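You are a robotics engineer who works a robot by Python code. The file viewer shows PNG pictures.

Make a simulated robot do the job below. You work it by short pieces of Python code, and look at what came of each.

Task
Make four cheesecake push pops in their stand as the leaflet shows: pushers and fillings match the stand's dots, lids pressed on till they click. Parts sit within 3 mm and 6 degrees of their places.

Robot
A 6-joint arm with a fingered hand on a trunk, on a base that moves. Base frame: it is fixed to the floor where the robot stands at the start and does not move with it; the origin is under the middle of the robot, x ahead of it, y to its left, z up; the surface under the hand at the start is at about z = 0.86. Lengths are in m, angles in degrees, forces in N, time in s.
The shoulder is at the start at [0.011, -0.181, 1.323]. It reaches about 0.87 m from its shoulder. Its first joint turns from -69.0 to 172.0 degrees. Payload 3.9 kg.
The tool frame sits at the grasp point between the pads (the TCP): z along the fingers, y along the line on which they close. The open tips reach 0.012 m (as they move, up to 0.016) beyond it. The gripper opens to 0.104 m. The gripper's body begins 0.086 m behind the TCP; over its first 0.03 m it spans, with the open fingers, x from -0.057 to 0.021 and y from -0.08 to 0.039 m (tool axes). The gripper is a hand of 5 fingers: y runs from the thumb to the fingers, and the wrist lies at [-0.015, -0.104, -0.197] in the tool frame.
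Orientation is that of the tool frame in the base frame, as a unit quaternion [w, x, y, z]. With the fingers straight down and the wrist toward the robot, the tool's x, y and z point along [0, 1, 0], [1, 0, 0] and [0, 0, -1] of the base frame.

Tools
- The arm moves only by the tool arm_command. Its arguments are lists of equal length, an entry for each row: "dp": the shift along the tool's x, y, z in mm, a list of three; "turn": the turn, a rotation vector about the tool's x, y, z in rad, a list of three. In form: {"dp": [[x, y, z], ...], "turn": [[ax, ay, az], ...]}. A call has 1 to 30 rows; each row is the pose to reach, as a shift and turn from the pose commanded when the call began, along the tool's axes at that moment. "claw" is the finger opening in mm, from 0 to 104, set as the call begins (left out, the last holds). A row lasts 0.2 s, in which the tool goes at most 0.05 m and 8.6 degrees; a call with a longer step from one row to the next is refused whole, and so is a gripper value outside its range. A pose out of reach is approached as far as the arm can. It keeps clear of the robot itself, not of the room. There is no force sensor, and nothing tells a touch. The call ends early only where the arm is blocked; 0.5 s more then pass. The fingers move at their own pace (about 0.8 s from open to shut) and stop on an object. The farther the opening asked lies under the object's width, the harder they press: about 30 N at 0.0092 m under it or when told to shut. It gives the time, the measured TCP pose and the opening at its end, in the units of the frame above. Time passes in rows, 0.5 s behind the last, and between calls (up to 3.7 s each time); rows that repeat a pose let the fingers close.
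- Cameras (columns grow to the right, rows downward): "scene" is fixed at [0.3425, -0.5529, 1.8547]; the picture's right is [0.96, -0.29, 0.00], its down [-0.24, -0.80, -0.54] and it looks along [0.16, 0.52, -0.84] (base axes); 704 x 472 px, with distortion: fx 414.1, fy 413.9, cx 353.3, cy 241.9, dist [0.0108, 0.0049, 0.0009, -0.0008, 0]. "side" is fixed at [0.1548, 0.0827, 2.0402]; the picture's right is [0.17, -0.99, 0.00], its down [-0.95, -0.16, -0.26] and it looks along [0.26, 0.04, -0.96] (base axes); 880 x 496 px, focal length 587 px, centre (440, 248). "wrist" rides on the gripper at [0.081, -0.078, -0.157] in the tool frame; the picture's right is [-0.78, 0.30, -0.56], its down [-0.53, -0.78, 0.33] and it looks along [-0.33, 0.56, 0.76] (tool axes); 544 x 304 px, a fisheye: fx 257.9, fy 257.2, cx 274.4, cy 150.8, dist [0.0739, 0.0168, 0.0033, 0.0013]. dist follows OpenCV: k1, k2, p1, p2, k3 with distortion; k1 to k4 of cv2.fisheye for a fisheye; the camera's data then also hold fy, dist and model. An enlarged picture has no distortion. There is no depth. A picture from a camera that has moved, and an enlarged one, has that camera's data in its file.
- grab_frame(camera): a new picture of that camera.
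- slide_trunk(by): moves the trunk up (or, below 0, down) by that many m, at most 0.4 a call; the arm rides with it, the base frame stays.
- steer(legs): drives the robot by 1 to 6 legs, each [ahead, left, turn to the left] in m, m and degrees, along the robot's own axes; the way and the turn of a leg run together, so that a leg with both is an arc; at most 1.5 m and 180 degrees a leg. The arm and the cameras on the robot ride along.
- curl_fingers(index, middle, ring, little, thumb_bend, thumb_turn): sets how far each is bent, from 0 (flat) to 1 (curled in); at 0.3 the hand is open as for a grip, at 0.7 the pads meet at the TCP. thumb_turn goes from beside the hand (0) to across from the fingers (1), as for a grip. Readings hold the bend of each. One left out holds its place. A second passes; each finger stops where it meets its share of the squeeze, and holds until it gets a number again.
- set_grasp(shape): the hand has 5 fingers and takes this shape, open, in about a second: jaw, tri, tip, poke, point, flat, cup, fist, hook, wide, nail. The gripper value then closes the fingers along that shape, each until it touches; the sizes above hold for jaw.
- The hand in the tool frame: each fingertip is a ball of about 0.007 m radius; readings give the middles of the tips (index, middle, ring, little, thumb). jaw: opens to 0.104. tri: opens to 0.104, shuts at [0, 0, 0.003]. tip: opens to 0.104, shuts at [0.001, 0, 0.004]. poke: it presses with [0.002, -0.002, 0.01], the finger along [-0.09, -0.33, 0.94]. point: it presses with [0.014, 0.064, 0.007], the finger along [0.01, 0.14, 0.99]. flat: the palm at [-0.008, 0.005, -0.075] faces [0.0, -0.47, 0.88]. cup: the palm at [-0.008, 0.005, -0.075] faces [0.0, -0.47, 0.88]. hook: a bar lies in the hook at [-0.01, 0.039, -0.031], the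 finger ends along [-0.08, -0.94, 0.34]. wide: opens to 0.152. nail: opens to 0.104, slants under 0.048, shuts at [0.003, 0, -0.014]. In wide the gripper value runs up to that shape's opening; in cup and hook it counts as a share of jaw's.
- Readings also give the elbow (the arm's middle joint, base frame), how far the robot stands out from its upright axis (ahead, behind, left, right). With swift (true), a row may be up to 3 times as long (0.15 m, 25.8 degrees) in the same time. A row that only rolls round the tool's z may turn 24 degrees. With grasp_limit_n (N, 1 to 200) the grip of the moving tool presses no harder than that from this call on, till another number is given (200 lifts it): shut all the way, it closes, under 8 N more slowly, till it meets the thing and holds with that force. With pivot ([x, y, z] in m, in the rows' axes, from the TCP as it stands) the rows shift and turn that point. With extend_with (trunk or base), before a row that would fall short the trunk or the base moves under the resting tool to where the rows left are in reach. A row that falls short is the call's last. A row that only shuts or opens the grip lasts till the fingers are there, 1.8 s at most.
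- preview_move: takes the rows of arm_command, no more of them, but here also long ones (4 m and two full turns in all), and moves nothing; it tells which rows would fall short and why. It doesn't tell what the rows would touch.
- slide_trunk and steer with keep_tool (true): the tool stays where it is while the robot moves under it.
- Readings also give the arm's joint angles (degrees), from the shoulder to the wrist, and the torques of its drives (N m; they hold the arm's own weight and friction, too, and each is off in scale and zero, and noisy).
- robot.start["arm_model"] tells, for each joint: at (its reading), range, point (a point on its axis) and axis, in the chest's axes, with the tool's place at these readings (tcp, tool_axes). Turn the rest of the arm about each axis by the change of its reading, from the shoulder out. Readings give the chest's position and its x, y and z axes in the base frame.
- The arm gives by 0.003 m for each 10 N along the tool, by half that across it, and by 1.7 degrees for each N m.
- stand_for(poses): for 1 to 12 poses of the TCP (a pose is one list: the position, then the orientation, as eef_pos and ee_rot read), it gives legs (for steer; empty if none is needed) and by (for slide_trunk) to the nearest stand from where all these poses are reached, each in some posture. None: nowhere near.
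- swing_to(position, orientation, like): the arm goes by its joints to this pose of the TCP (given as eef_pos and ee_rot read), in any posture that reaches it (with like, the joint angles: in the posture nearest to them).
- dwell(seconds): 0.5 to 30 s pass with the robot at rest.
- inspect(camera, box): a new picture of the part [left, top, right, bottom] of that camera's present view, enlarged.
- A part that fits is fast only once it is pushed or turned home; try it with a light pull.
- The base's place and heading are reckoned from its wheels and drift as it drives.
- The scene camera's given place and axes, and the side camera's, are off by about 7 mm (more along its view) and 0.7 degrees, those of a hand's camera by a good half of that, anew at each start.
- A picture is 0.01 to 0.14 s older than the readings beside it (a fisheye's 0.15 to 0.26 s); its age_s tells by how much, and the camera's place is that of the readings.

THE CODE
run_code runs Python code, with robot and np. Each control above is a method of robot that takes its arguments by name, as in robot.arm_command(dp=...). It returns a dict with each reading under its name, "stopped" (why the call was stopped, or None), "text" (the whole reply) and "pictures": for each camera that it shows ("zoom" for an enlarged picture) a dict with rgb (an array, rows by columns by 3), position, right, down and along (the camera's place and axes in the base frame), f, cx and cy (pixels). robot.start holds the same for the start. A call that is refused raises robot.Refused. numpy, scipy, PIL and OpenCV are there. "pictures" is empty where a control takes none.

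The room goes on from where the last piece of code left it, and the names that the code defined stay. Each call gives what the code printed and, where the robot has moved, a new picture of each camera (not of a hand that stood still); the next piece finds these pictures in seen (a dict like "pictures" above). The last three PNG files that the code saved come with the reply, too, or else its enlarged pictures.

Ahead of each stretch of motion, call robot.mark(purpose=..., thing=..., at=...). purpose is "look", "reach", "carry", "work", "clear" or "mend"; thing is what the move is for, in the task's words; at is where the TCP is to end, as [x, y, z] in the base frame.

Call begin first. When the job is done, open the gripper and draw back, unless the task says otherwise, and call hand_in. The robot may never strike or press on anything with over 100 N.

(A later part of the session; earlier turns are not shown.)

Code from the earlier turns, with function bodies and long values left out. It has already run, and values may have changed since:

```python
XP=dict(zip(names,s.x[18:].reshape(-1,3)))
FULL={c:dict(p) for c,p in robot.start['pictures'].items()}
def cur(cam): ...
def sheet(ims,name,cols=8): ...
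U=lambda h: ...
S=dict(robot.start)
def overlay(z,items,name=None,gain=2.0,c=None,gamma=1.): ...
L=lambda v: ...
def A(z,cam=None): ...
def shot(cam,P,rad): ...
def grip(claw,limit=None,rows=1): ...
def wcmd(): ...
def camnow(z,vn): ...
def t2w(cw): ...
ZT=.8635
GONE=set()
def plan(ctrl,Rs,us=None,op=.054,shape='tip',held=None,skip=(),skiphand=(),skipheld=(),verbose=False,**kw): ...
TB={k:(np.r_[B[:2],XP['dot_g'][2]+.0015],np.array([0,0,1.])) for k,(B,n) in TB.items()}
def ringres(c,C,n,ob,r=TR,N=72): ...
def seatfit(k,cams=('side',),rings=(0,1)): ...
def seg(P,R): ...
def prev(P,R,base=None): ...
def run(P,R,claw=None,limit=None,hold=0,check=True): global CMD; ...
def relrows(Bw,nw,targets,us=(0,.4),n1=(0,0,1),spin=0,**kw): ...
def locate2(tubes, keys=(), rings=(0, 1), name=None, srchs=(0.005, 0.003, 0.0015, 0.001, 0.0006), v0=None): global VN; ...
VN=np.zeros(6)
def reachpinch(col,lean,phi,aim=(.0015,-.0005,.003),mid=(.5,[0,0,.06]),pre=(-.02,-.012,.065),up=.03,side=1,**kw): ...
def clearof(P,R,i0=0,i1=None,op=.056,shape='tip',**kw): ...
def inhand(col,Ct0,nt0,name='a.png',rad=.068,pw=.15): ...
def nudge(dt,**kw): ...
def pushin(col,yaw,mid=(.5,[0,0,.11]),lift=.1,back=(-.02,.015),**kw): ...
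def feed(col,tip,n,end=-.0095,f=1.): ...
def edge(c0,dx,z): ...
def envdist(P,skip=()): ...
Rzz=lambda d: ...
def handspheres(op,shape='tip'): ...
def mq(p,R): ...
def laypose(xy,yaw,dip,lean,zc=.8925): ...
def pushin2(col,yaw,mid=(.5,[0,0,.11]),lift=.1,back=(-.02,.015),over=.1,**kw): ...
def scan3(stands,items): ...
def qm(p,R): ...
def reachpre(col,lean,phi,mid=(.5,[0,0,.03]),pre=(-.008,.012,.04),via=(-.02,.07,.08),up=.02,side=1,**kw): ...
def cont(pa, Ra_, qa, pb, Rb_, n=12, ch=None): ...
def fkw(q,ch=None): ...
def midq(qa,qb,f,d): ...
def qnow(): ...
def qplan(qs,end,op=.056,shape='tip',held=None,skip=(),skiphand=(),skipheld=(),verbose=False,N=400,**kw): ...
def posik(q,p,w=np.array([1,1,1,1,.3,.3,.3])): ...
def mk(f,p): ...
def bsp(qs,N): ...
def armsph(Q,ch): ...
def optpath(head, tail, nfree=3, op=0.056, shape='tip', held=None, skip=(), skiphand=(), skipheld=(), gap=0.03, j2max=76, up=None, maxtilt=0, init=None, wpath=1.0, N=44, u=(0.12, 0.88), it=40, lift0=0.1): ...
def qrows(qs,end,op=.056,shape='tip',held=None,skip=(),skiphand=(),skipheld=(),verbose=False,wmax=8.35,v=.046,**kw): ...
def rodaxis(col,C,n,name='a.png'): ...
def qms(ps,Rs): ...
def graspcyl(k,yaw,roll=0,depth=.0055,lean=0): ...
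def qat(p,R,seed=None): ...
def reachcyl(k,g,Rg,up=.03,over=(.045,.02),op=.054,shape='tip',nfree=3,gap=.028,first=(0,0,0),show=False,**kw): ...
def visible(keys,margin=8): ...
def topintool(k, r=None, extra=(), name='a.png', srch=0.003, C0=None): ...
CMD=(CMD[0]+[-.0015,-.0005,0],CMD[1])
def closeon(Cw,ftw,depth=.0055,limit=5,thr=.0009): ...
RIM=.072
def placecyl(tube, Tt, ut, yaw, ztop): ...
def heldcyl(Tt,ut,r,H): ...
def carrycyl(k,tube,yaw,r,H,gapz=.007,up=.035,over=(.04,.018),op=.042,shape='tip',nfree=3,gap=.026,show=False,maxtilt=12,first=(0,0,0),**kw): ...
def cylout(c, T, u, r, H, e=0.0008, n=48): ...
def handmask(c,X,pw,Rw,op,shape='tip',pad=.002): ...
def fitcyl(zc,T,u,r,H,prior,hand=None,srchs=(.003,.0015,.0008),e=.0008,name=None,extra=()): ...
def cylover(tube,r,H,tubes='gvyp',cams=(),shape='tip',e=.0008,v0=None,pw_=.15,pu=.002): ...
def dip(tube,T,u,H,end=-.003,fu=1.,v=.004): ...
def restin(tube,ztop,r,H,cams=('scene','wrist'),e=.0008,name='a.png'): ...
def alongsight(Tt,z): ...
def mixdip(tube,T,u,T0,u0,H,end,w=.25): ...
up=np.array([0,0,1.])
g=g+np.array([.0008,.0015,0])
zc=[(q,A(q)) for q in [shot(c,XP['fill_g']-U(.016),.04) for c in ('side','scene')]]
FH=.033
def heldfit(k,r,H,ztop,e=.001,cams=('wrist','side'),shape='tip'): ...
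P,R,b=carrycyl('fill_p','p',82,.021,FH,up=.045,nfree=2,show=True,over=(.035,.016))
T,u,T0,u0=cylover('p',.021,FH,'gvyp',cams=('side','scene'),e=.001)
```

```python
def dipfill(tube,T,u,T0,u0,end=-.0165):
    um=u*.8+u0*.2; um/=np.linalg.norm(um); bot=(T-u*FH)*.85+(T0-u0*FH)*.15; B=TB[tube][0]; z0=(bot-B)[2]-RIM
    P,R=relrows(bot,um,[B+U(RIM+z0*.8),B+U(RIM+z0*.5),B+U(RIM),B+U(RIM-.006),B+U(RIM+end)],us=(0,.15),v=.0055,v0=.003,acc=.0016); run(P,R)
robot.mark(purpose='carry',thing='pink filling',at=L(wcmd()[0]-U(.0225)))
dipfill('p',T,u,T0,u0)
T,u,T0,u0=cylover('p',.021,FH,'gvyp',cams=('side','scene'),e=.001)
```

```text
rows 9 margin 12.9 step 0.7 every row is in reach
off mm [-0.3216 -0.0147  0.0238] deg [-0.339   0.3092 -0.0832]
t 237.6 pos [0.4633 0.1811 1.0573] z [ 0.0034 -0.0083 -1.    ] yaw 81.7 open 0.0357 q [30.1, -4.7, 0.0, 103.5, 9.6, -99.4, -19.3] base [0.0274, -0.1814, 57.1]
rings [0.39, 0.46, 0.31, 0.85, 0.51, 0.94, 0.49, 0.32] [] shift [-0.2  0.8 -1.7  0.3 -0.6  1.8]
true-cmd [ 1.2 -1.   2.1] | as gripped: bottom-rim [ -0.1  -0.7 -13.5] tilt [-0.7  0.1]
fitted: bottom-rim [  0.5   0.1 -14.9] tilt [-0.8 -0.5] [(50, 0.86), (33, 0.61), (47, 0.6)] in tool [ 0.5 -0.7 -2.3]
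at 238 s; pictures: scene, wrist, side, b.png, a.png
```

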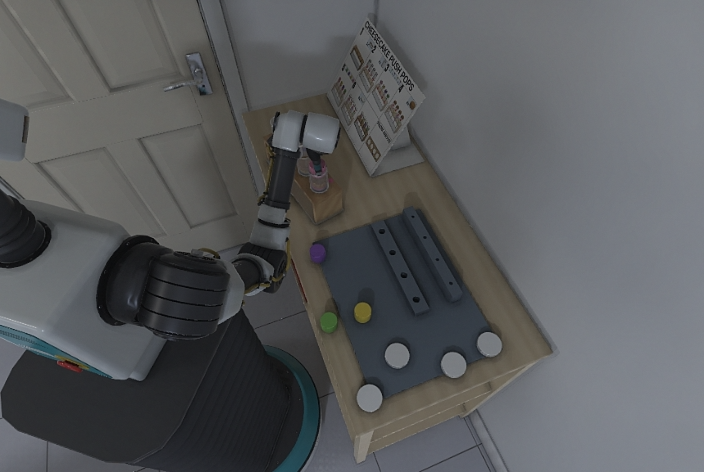

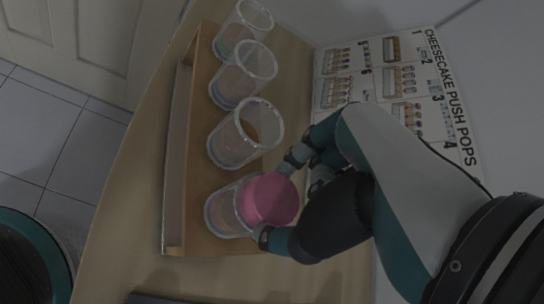

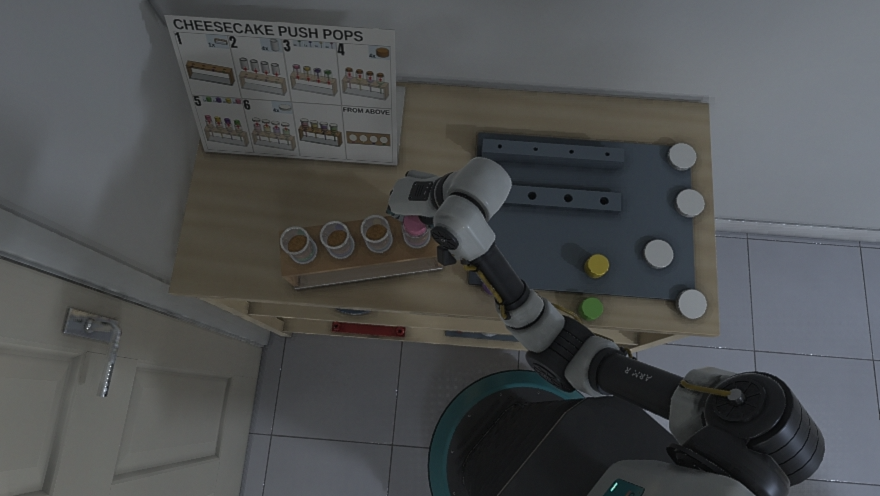

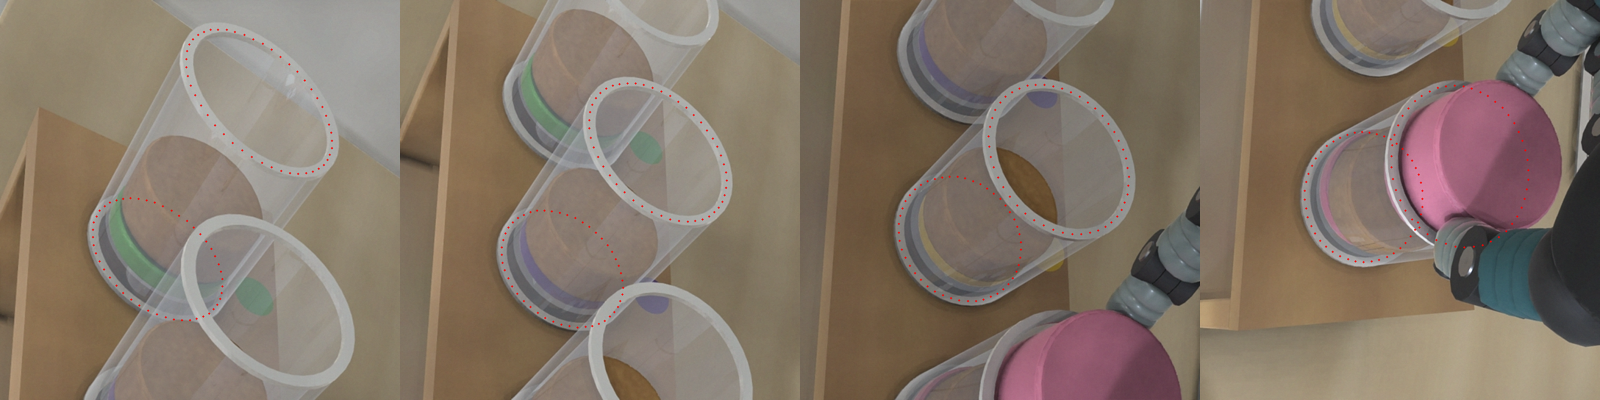

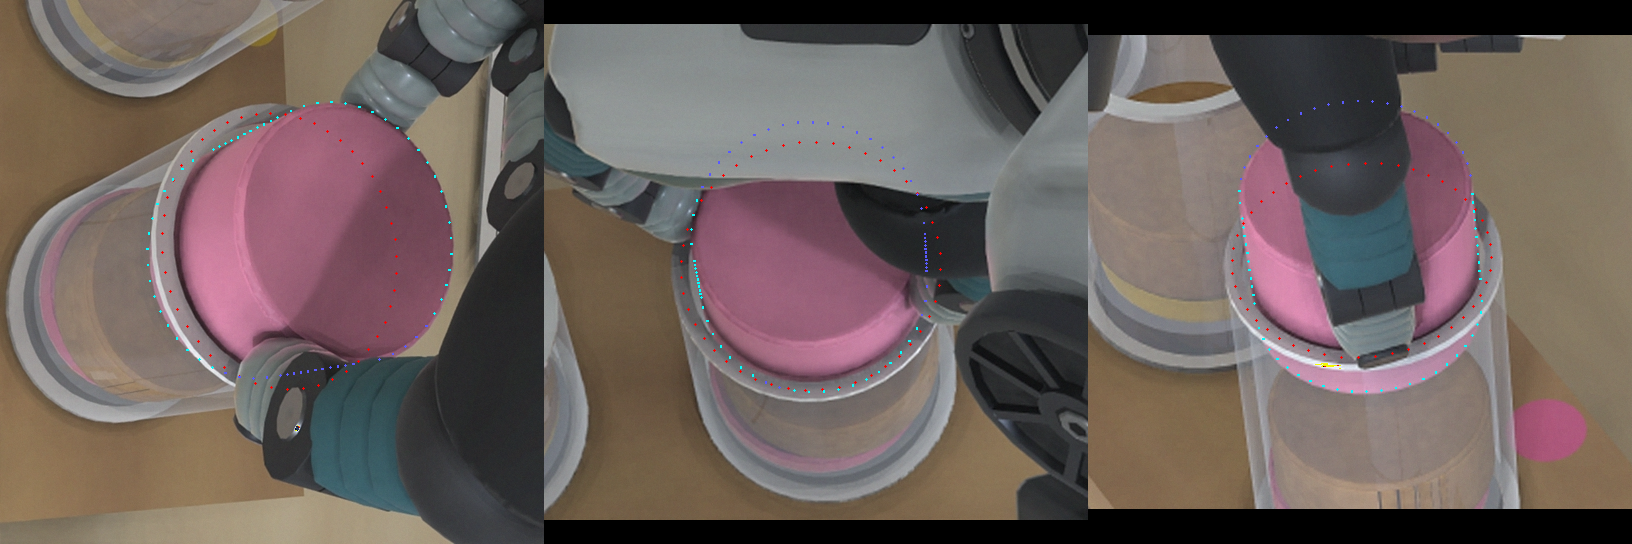

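```python
robot.mark(purpose='clear',thing='pink filling',at=L(wcmd()[0]))
grip(54)
cur('side');cur('scene');cw=locate2(['g','v','y','p'])
restin('p',.0328+FH,.021,FH,cams=('wrist','scene','side'),e=.001)
g,Rg=graspcyl('fill_v',92,roll=12,depth=.006); g=g+np.array([.0005,.0015,0]); a,R0=wcmd()
P,R=plan([a+U(.035),np.array([.44,.075,1.06]),g+[0,.004,.07],g+U(.03),g],[Rg],us=(.08,.8),op=.057,skiphand=('table',),verbose=True,v=.04,wmax=8.3); print(prev(P,R))
```

```text
t 239.0 pos [0.4633 0.1812 1.0578] z [ 0.0034 -0.0083 -1.    ] yaw 81.7 open 0.0543 q [30.1, -4.7, 0.0, 103.6, 9.6, -99.4, -19.3] base [0.0274, -0.1814, 57.1]
[[-0.0002, 0.0343, 0.0037], [-0.0086, -0.0043, -0.0473], [-0.0256, -0.0053, -0.0565], [-0.0358, -0.0078, -0.0616], [0.0001, -0.0355, 0.0033]] [0.49, 0.93, 0.96, 0.96, 0.48, 1.0]
rings [0.39, 0.43, 0.31, 0.86, 0.4, 0.89, 0.49, 0.54] [] shift [-0.7  0.4 -0.2 -0.4 -1.2  2.2]
in tube p top [-0.1  0.7 65.1] tilt [-0.  -0.2] [(58, 0.78), (54, 0.91), (53, 0.7)]
rows 15 margin 7.7 step 10.1 end [ -5.  21. 115.  47. -79. -20.]
  clear [(6, 'hand', 'fill_v', 'row 11', 'sph 11'), (14, 'hand', 'tube p', 'row 0', 'sph 11'), (17, 'hand', 'tube y', 'row 0', 'sph 0'), (19, 'hand', 'tray', 'row 14', 'sph 0')]
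[[ 463  180 1065   31   -4  104   10 -100  -19]
 [ 462  172 1077   31   -4  107   11 -103  -18]
 [ 457  151 1081   29   -1  112   15 -106  -17]
 [ 450  122 1074   24    3  118   22 -107  -14]
 [ 442   90 1059   18   11  123   32 -105   -9]
 [ 433   63 1036   11   18  126   41 -100   -6]
 [ 425   44 1005    5   23  126   46  -93   -7]
 [ 418   29  973    0   25  124   49  -87  -10]
 [ 415   23  945   -3   24  122   49  -83  -13]
 [ 415   22  923   -4   23  119   48  -81  -16]
 [ 415   21  909   -4   22  117   47  -80  -18]
 [ 415   21  902   -5   21  116   47  -79  -19]
 [ 415   21  901   -5   21  116   47  -79  -19]
 [ 415   21  901   -5   21  116   47  -79  -20]
 [ 415   21  900   -5   21  115   47  -79  -20]]
(True, 'every row is in reach')
at 239 s; pictures: scene, wrist, side, a.png
```

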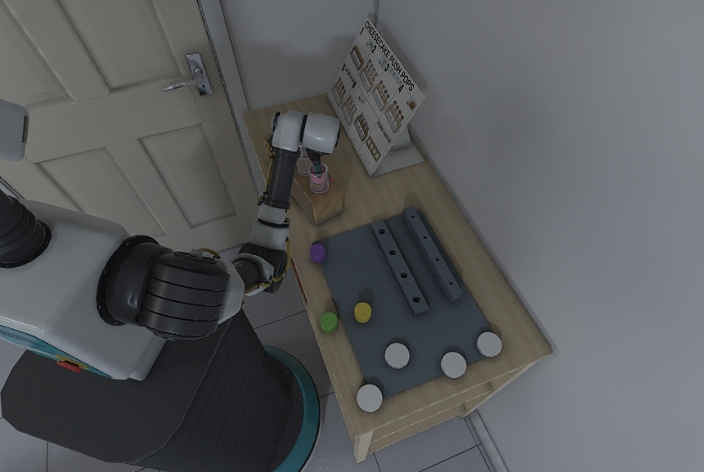

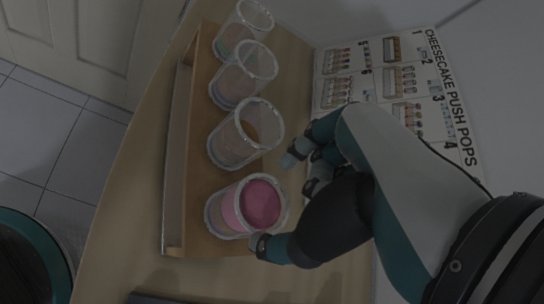

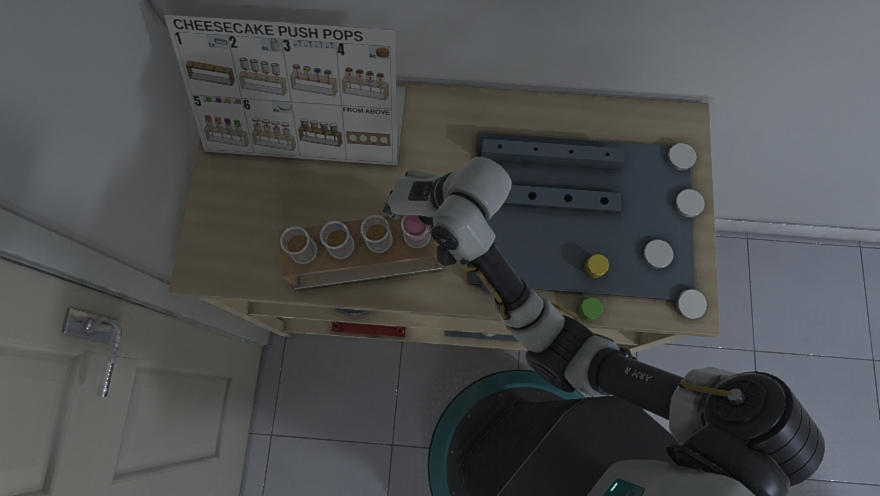

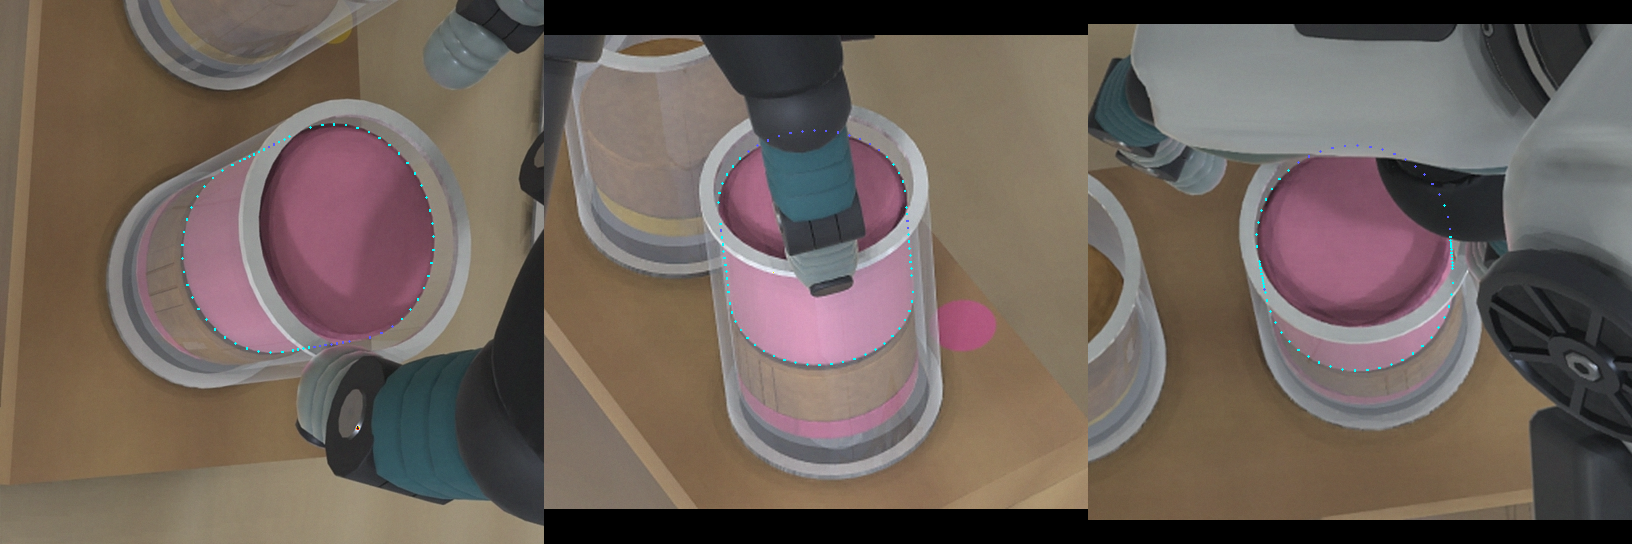

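```python
robot.mark(purpose='reach',thing='violet filling',at=L(g))
run(P,R,claw=57)
Tt,ut,Cw,ftw=topintool('fill_v')
```

```text
rows 15 margin 7.7 step 10.1 every row is in reach
off mm [-3.7134 -1.6279  1.1632] deg [-0.177   0.1712 -0.1912]
t 242.6 pos [0.4114 0.0197 0.9016] z [-0.2108 -0.0089 -0.9775] yaw 91.6 open 0.0576 q [-4.8, 20.1, 0.0, 116.4, 45.7, -79.9, -19.1] base [0.0274, -0.1814, 57.1]
located by [] shift [0. 0. 0. 0. 0. 0.] res None
side [-0.  -0.1  0. ] 0.74; scene [1.2 0.2 0. ] 0.42; wrist [ 0.2 -1.7  0. ] 0.92 dia 42.1 true-cmd [-0.8 -3.   0.3]
top in tool [ 0.712  -1.1802 -2.1783] tips below top [5.4348 4.6973] mid of tips - centre [-0.3597  0.0587] tilt [-0.1114  0.0915 -0.1034]
at 243 s; pictures: scene, wrist, side, a.png
```

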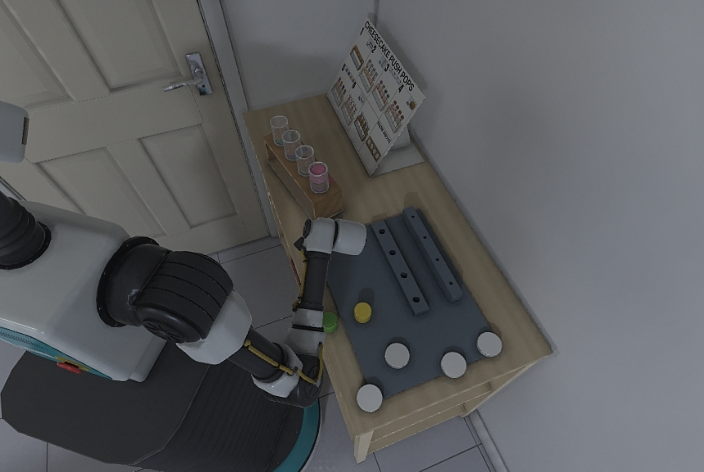

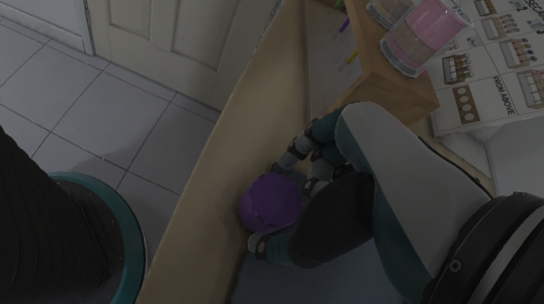

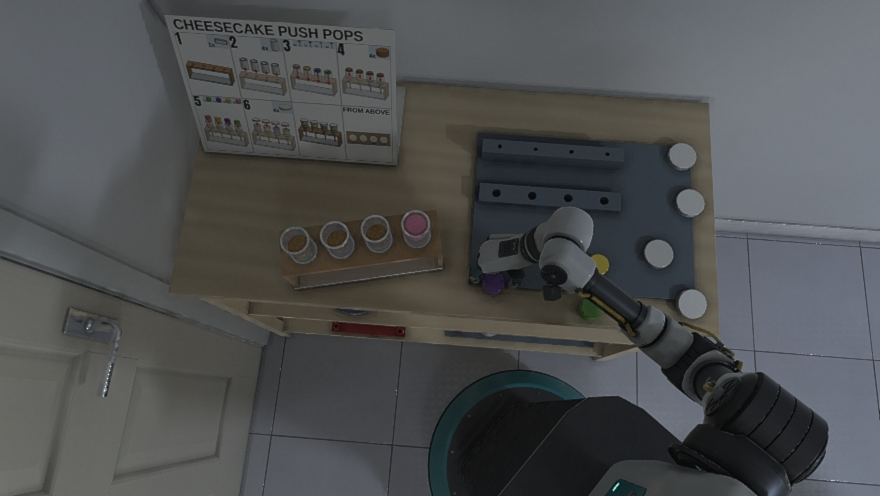

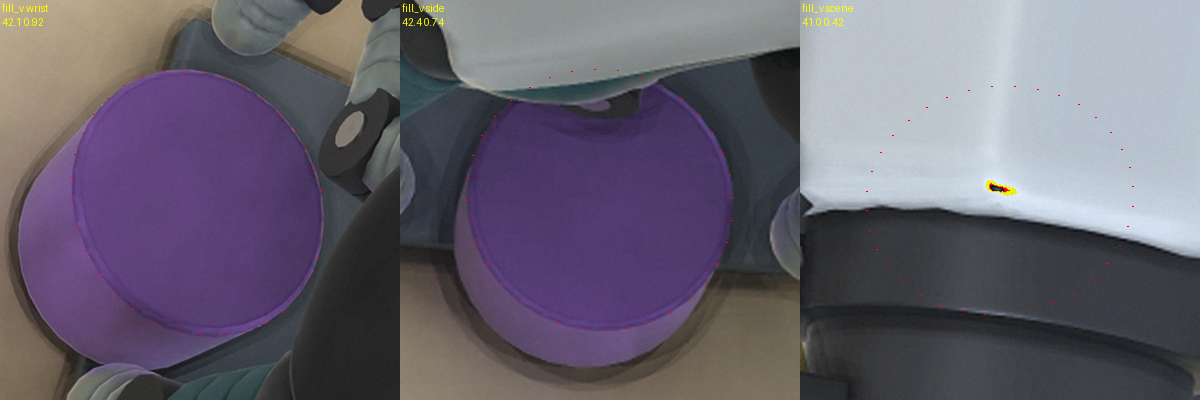

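```python
grip(0,limit=5)
Tt,ut,Cw,ftw=topintool('fill_v')
Tt,ut=heldfit('fill_v',.021,FH,.9039,cams=('wrist',))
P,R,b=carrycyl('fill_v','v',86,.021,FH,up=.05,nfree=3,show=True,over=(.035,.016))
```

```text
t 244.0 pos [0.4135 0.021  0.8999] z [-0.2108 -0.0089 -0.9775] yaw 91.6 open 0.0382 q [-4.6, 19.9, 0.0, 116.1, 45.6, -80.0, -19.2] base [0.0274, -0.1814, 57.1]
[[-0.0005, 0.0235, 0.0035], [-0.009, -0.0044, -0.0501], [-0.025, -0.0069, -0.0575], [-0.0367, -0.008, -0.0641], [0.0007, -0.0292, 0.0033]] [0.56, 0.95, 0.97, 0.98, 0.54, 1.0]
located by [] shift [0. 0. 0. 0. 0. 0.] res None
side [ 0.2 -0.   0. ] 0.68; scene [2.1 1.5 0. ] 0.42; wrist [-0.4 -1.3  0. ] 0.72 dia 42.0 true-cmd [-1.1 -1.  -0.2]
top in tool [ 1.183  -2.7402 -2.5571] tips below top [6.3242 5.78  ] mid of tips - centre [-0.1804 -0.1274] tilt [-0.112   0.0451 -0.1048]
moved [-0.4 -1.3 -0.4] [-0.1 -0.1] [(49, 1.0)] top in tool [ 1.3 -2.8 -3.1]
rows 17 margin 12.5 step 11.1 j2 max 24 end [ 50. -10.  70.  16. -89. -14.]
  clear [(8, 'held', 'tray', 'row 0', 'sph 13'), (8, 'held', 'tube v', 'row 16', 'sph 10'), (26, 'held', 'tube g', 'row 16', 'sph 18'), (27, 'hand', 'tube v', 'row 16', 'sph 11')]
[[ 415   22  909   -4   22  117   47  -80  -18]
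 [ 415   22  926   -4   23  119   48  -81  -16]
 [ 415   30  952   -2   24  122   49  -83  -14]
 [ 413   50  981    1   23  124   51  -84  -13]
 [ 410   77 1015    6   21  124   52  -86  -12]
 [ 407  107 1050   12   18  123   52  -91  -10]
 [ 405  140 1081   20   13  119   51  -96   -8]
 [ 409  182 1098   28    7  111   46  -99   -9]
 [ 417  227 1102   35    1  100   39  -98  -10]
 [ 423  268 1105   42   -4   89   30  -97  -12]
 [ 424  297 1107   47   -7   80   23  -95  -12]
 [ 423  315 1104   51  -10   73   18  -92  -13]
 [ 422  321 1090   51  -11   71   16  -90  -14]
 [ 422  321 1082   50  -10   70   16  -89  -14]
 [ 422  321 1081   50  -10   70   16  -89  -14]
 [ 422  321 1080   50  -10   70   16  -89  -14]
 [ 422  321 1080   50  -10   70   16  -89  -14]]
  most tilt 12 (True, 'every row is in reach')
at 244 s; pictures: scene, wrist, side, a.png
```

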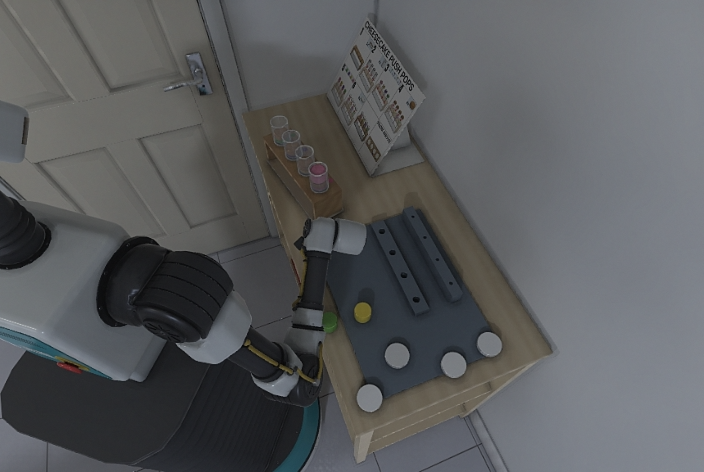

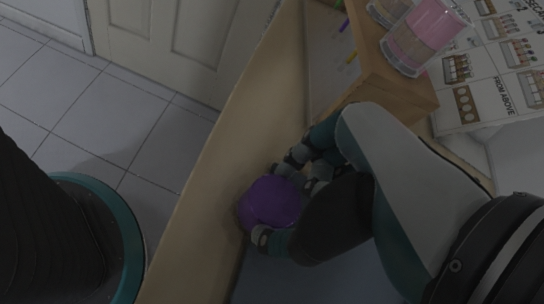

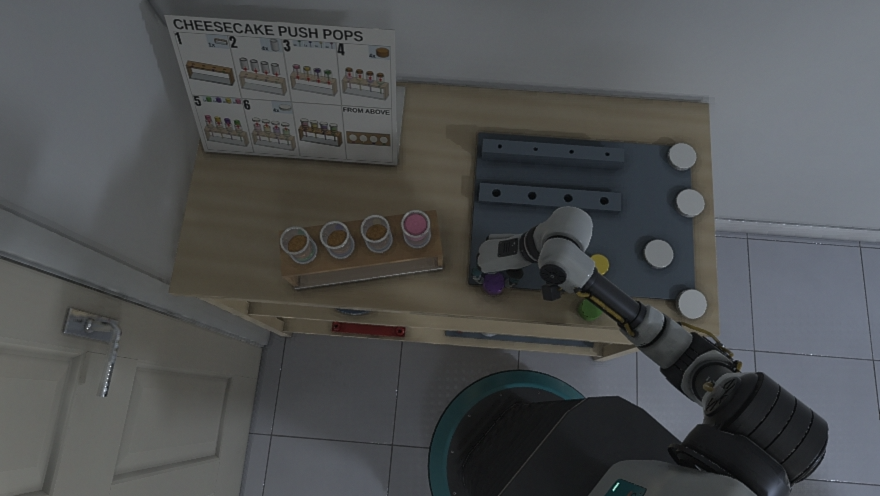

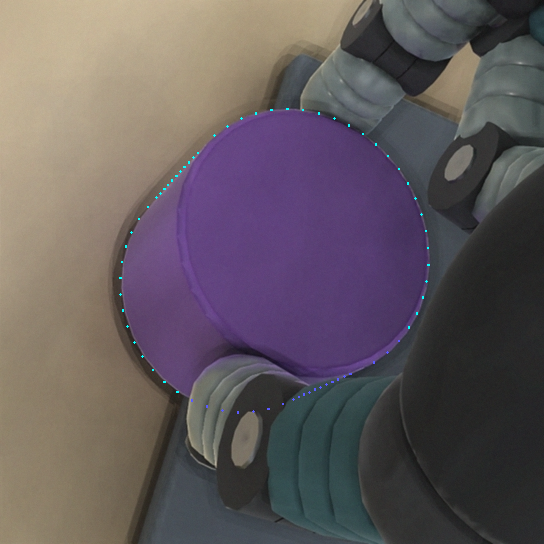

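```python
P,R,b=carrycyl('fill_v','v',86,.021,FH,up=.05,nfree=3,over=(.035,.016),maxtilt=5)
robot.mark(purpose='carry',thing='violet filling',at=L(b))
run(P,R); GONE.add('fill_v') if isinstance(GONE,set) else GONE.append('fill_v')
T,u,T0,u0=cylover('v',.021,FH,'gvy',cams=('side','scene'),e=.001)
```

```text
rows 18 margin 9.5 step 9.9 j2 max 29 end [ 50. -10.  70.  16. -89. -14.]
  clear [(7, 'held', 'tray', 'row 0', 'sph 13'), (8, 'held', 'tube v', 'row 17', 'sph 10'), (26, 'held', 'tube g', 'row 17', 'sph 18'), (27, 'hand', 'tray', 'row 0', 'sph 0')]
  most tilt 5 (True, 'every row is in reach')
rows 18 margin 9.5 step 9.9 every row is in reach
off mm [ 0.2324  0.1591 -2.4727] deg [-0.3655  0.2603 -0.385 ]
t 248.6 pos [0.422  0.3208 1.0778] z [-0.2127  0.0086 -0.9771] yaw 85.4 open 0.0364 q [49.7, -10.9, 0.0, 70.6, 15.3, -89.4, -13.7] base [0.0274, -0.1814, 57.1]
rings [0.46, 0.88, 0.46, 0.39, 0.46, 0.82] [] shift [ 0.1 -0.2 -1.3 -0.2 -0.1  1.8]
true-cmd [ 1.5  0.  -0.7] | as gripped: bottom-rim [ 1.4 -0.2  6.4] tilt [0.2 0.5]
fitted: bottom-rim [1.9 1.6 5.5] tilt [-0.  -0.4] [(49, 0.84), (32, 0.69), (43, 0.7)] in tool [ 0.8 -1.5 -2.3]
at 249 s; pictures: scene, wrist, side, b.png, a.png
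```

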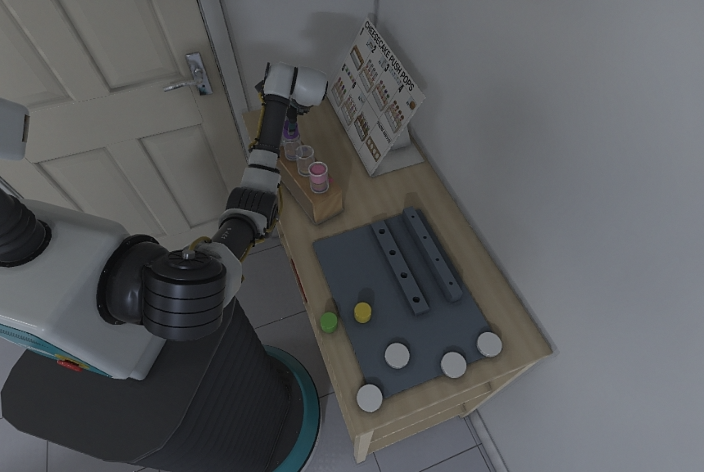

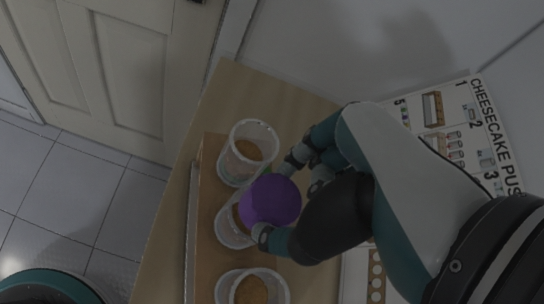

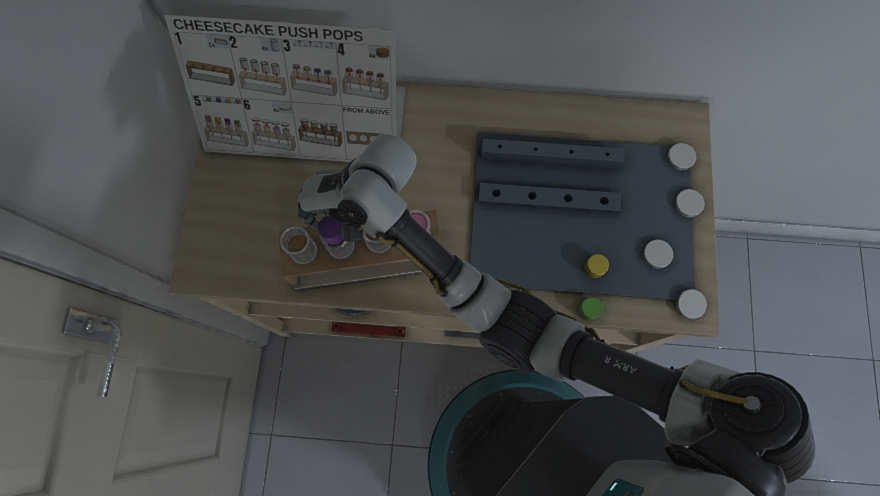

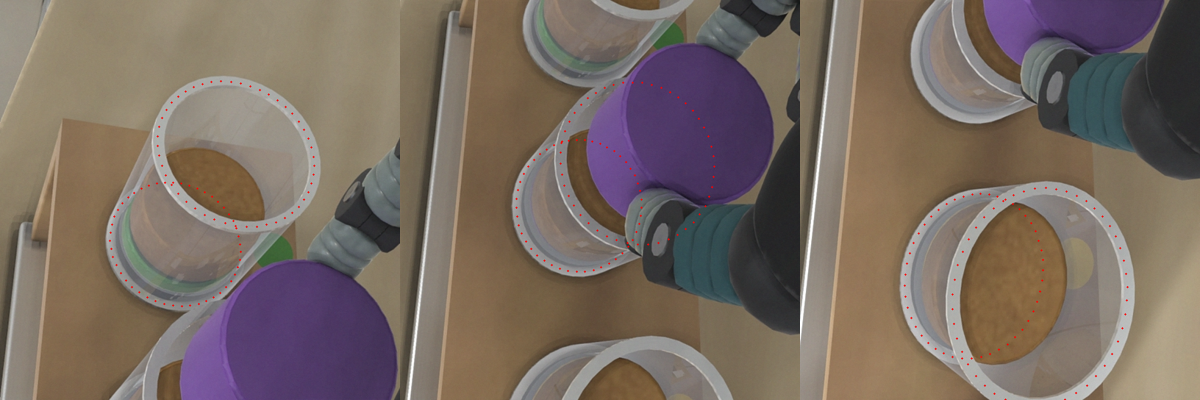

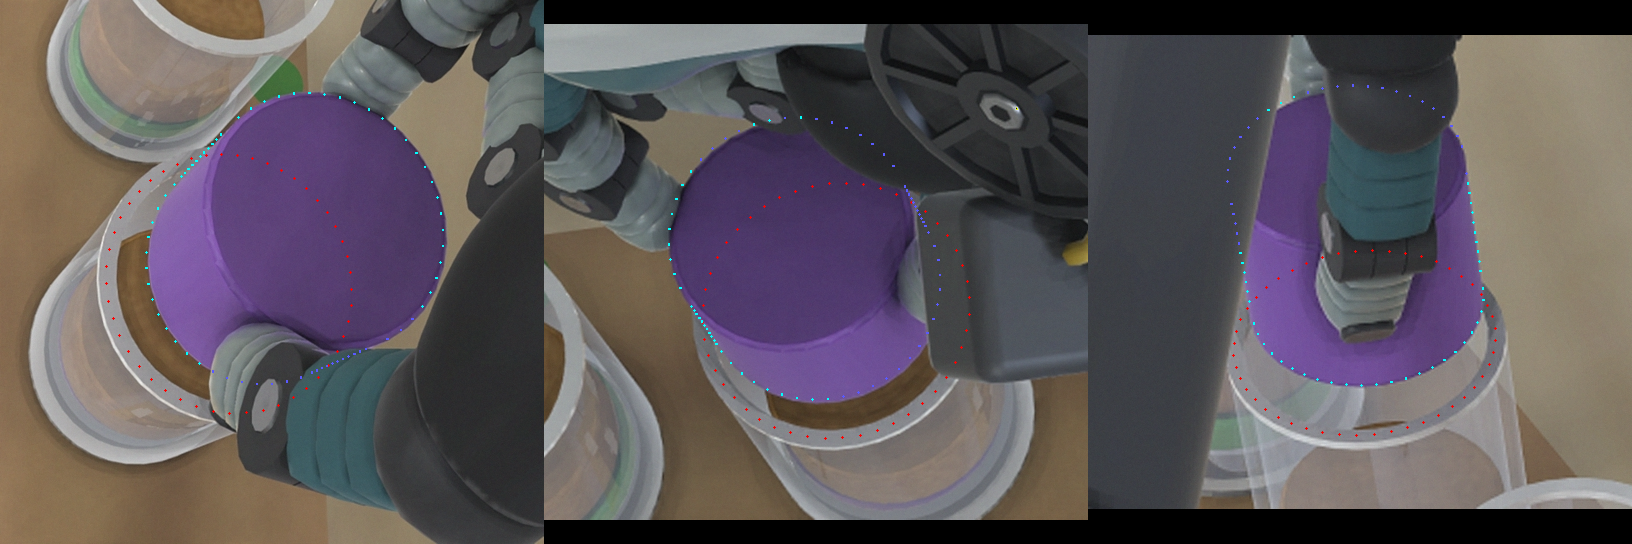

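```python
pw,Rw=t2w(camnow(FULL['wrist']|{'cam':'wrist'},VN)); Tt=Rw.T@(T-pw)
T,u,T0,u0=cylover('v',.021,FH,'gvy',cams=('side','scene'),e=.001,pw_=.03)
```

```text
rings [0.47, 0.88, 0.47, 0.39, 0.46, 0.82] [] shift [ 0.1 -0.2 -1.3 -0.3 -0.1  1.8]
true-cmd [ 1.5  0.  -0.7] | as gripped: bottom-rim [1.7 1.  5.5] tilt [0.2 0.5]
fitted: bottom-rim [1.6 1.3 5.6] tilt [0.4 0.1] [(49, 0.33), (31, 0.81), (44, 0.89)] in tool [ 0.9 -1.5 -2.4]
at 249 s; pictures: b.png, a.png
```

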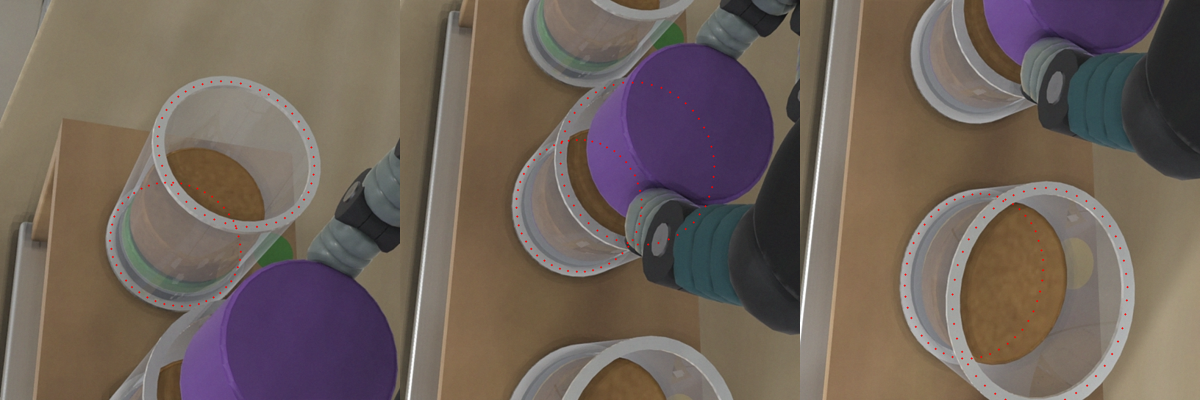

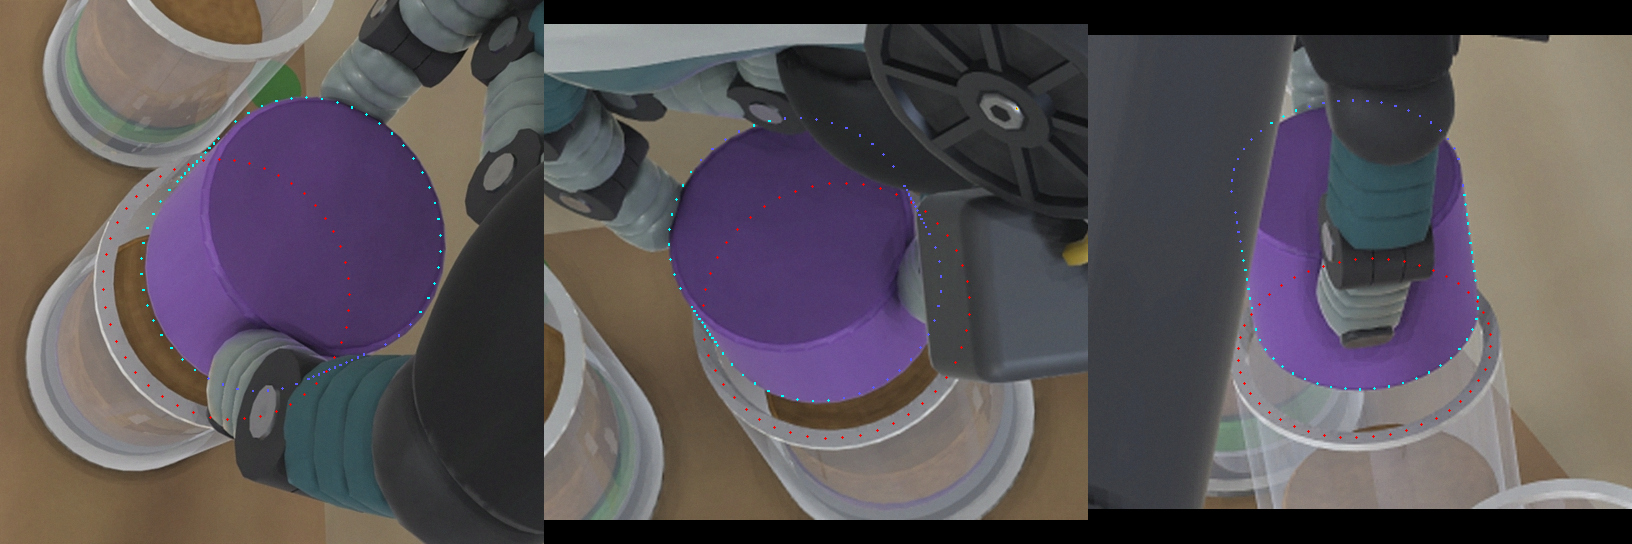

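```python
u=np.array([.003,-.001,1.]); u/=np.linalg.norm(u); T=TB['v'][0]+np.array([.0019,.0014,RIM+.0055])+u*FH
robot.mark(purpose='carry',thing='violet filling',at=L(wcmd()[0]-U(.0225)))
dipfill('v',T,u,T,u,end=-.017)
T,u,T0,u0=cylover('v',.021,FH,'gvy',cams=('side','scene'),e=.001)
```

```text
rows 9 margin 12.4 step 0.6 every row is in reach
off mm [ 0.2303 -0.1783 -1.7679] deg [-0.3071  0.4318 -0.3857]
t 250.6 pos [0.42   0.3191 1.056 ] z [-0.2127  0.0086 -0.9771] yaw 85.4 open 0.0366 q [47.7, -10.8, 0.0, 70.0, 15.3, -87.1, -14.8] base [0.0274, -0.1814, 57.1]
rings [0.46, 0.89, 0.49, 0.29, 0.49, 0.79] [] shift [ 0.  -0.4 -1.4 -0.3 -1.1 -0.1]
true-cmd [ 0.9 -1.1  0.3] | as gripped: bottom-rim [ -0.9  -1.5 -16.1] tilt [0.3 0.5]
fitted: bottom-rim [ -0.3  -1.  -16.4] tilt [0.1 0.6] [(47, 0.81), (32, 0.72), (43, 0.77)] in tool [ 0.2 -0.9 -2.1]
at 251 s; pictures: scene, wrist, side, b.png, a.png
```

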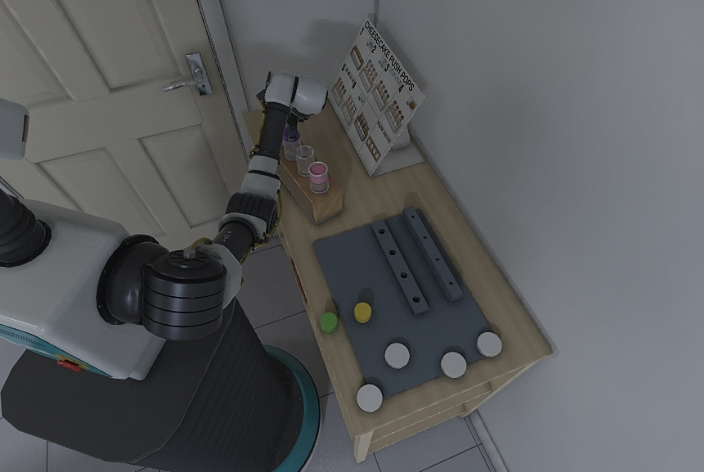

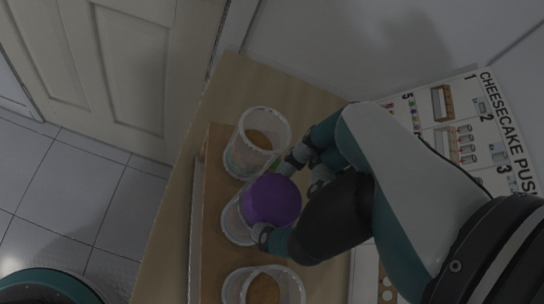

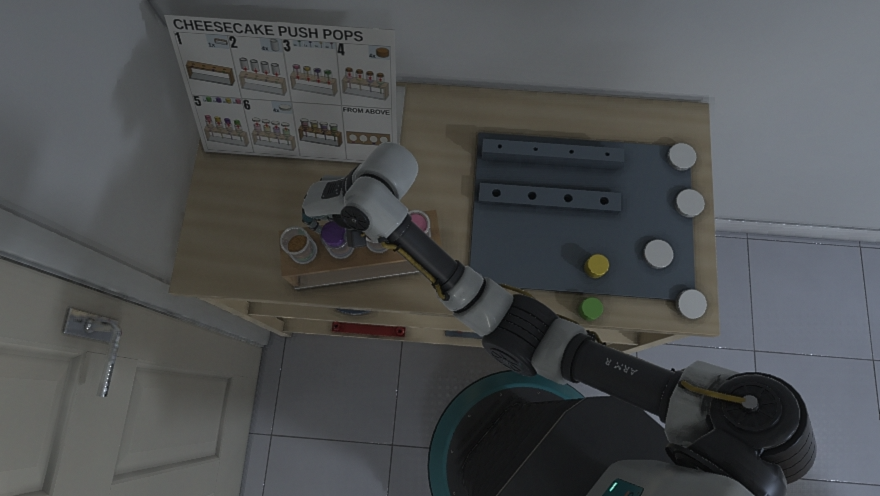

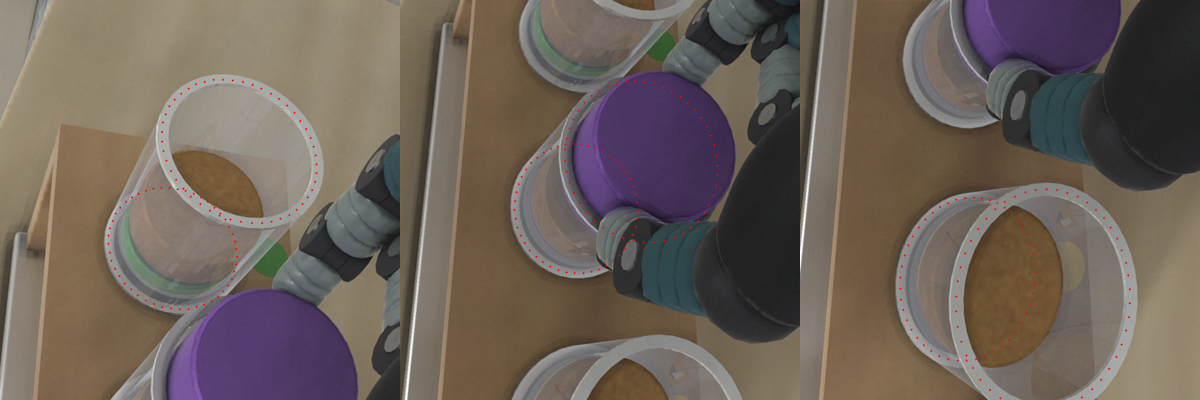

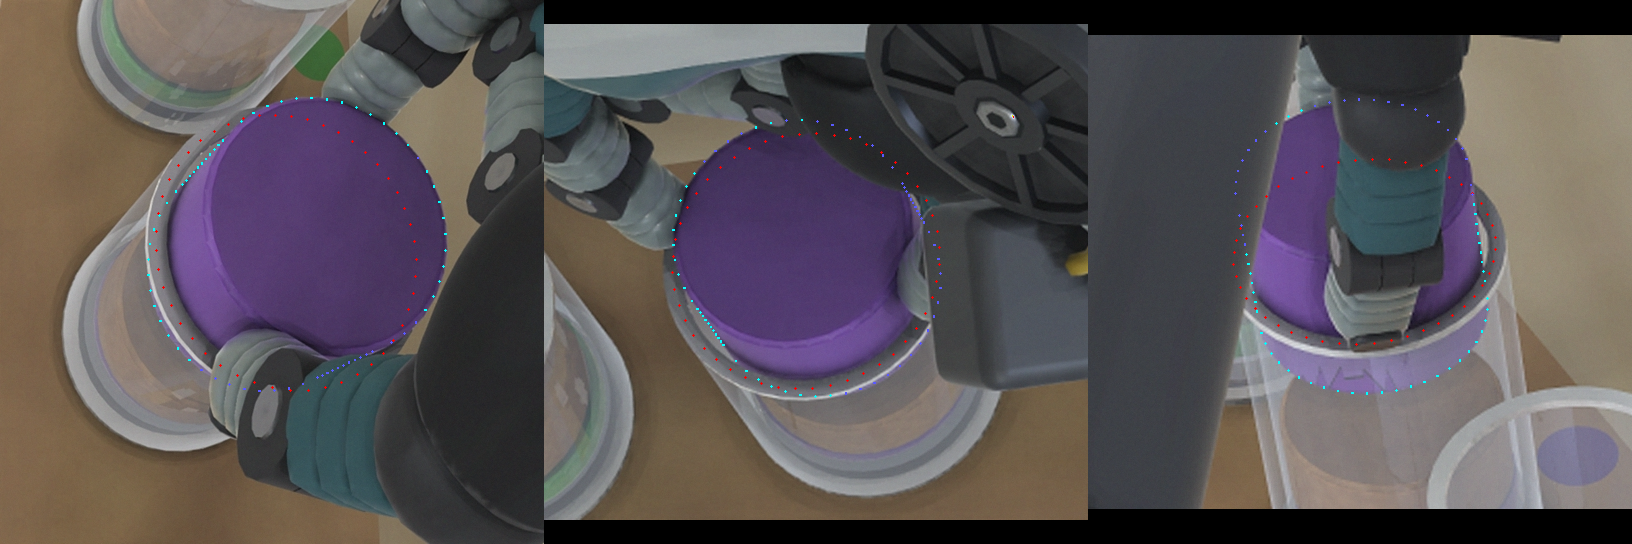

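```python
d=np.array([.0007,.0011,-.0005])
run(np.array([CMD[0]+d*.8,CMD[0]+d]),np.array([CMD[1]]*2))
robot.mark(purpose='clear',thing='violet filling',at=L(wcmd()[0]))
grip(54)
cur('side');cur('scene');cw=locate2(['g','v','y'])
restin('v',.0325+FH,.021,FH,cams=('wrist','scene','side'),e=.001)
ims=[]
for k in ('lid1','lid2','lid3','lid4'):
    for c in ('side','scene'):
        q=shot(c,XP[k],.045); im=overlay(q,[('circ',XP[k],.02875)],gain=1.6); w,h=im.size; ims.append(im.crop((w//2-236,h//2-236,w//2+236,h//2+236)).resize((400,400)))
sheet(ims,'b.png',4); print([(k,XP[k]) for k in ('lid1','lid2','lid3','lid4')])
```

```text
rows 2 margin 12.6 step 0.1 every row is in reach
off mm [ 0.5303  0.5217 -1.4679] deg [-0.3071  0.4318 -0.3857]
t 251.3 pos [0.421  0.3209 1.0558] z [-0.2127  0.0086 -0.9771] yaw 85.4 open 0.0384 q [47.9, -10.8, 0.0, 69.7, 15.3, -87.0, -14.8] base [0.0274, -0.1814, 57.1]
t 252.6 pos [0.4209 0.3209 1.056 ] z [-0.2127  0.0086 -0.9771] yaw 85.4 open 0.0534 q [47.9, -10.8, 0.0, 69.6, 15.3, -87.0, -14.8] base [0.0274, -0.1814, 57.1]
[[0.0001, 0.034, 0.0039], [-0.0093, -0.0029, -0.0481], [-0.025, -0.0076, -0.0566], [-0.0372, -0.0077, -0.0638], [0.0005, -0.0351, 0.0025]] [0.49, 0.93, 0.96, 0.98, 0.49, 1.0]
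rings [0.43, 0.83, 0.43, 0.47, 0.47, 0.78] [] shift [-0.2  0.2  0.2 -0.8 -0.6 -0.3]
in tube v top [-1.1 -1.1 65.2] tilt [ 0.  -0.2] [(50, 0.82), (54, 0.7), (37, 0.84)]
[('lid1', array([ 0.7565, -0.3392,  0.8836])), ('lid2', array([ 0.6531, -0.3611,  0.8836])), ('lid3', array([ 0.5318, -0.3033,  0.8836])), ('lid4', array([ 0.4367, -0.3756,  0.881 ]))]
at 253 s; pictures: scene, wrist, side, a.png, b.png
```

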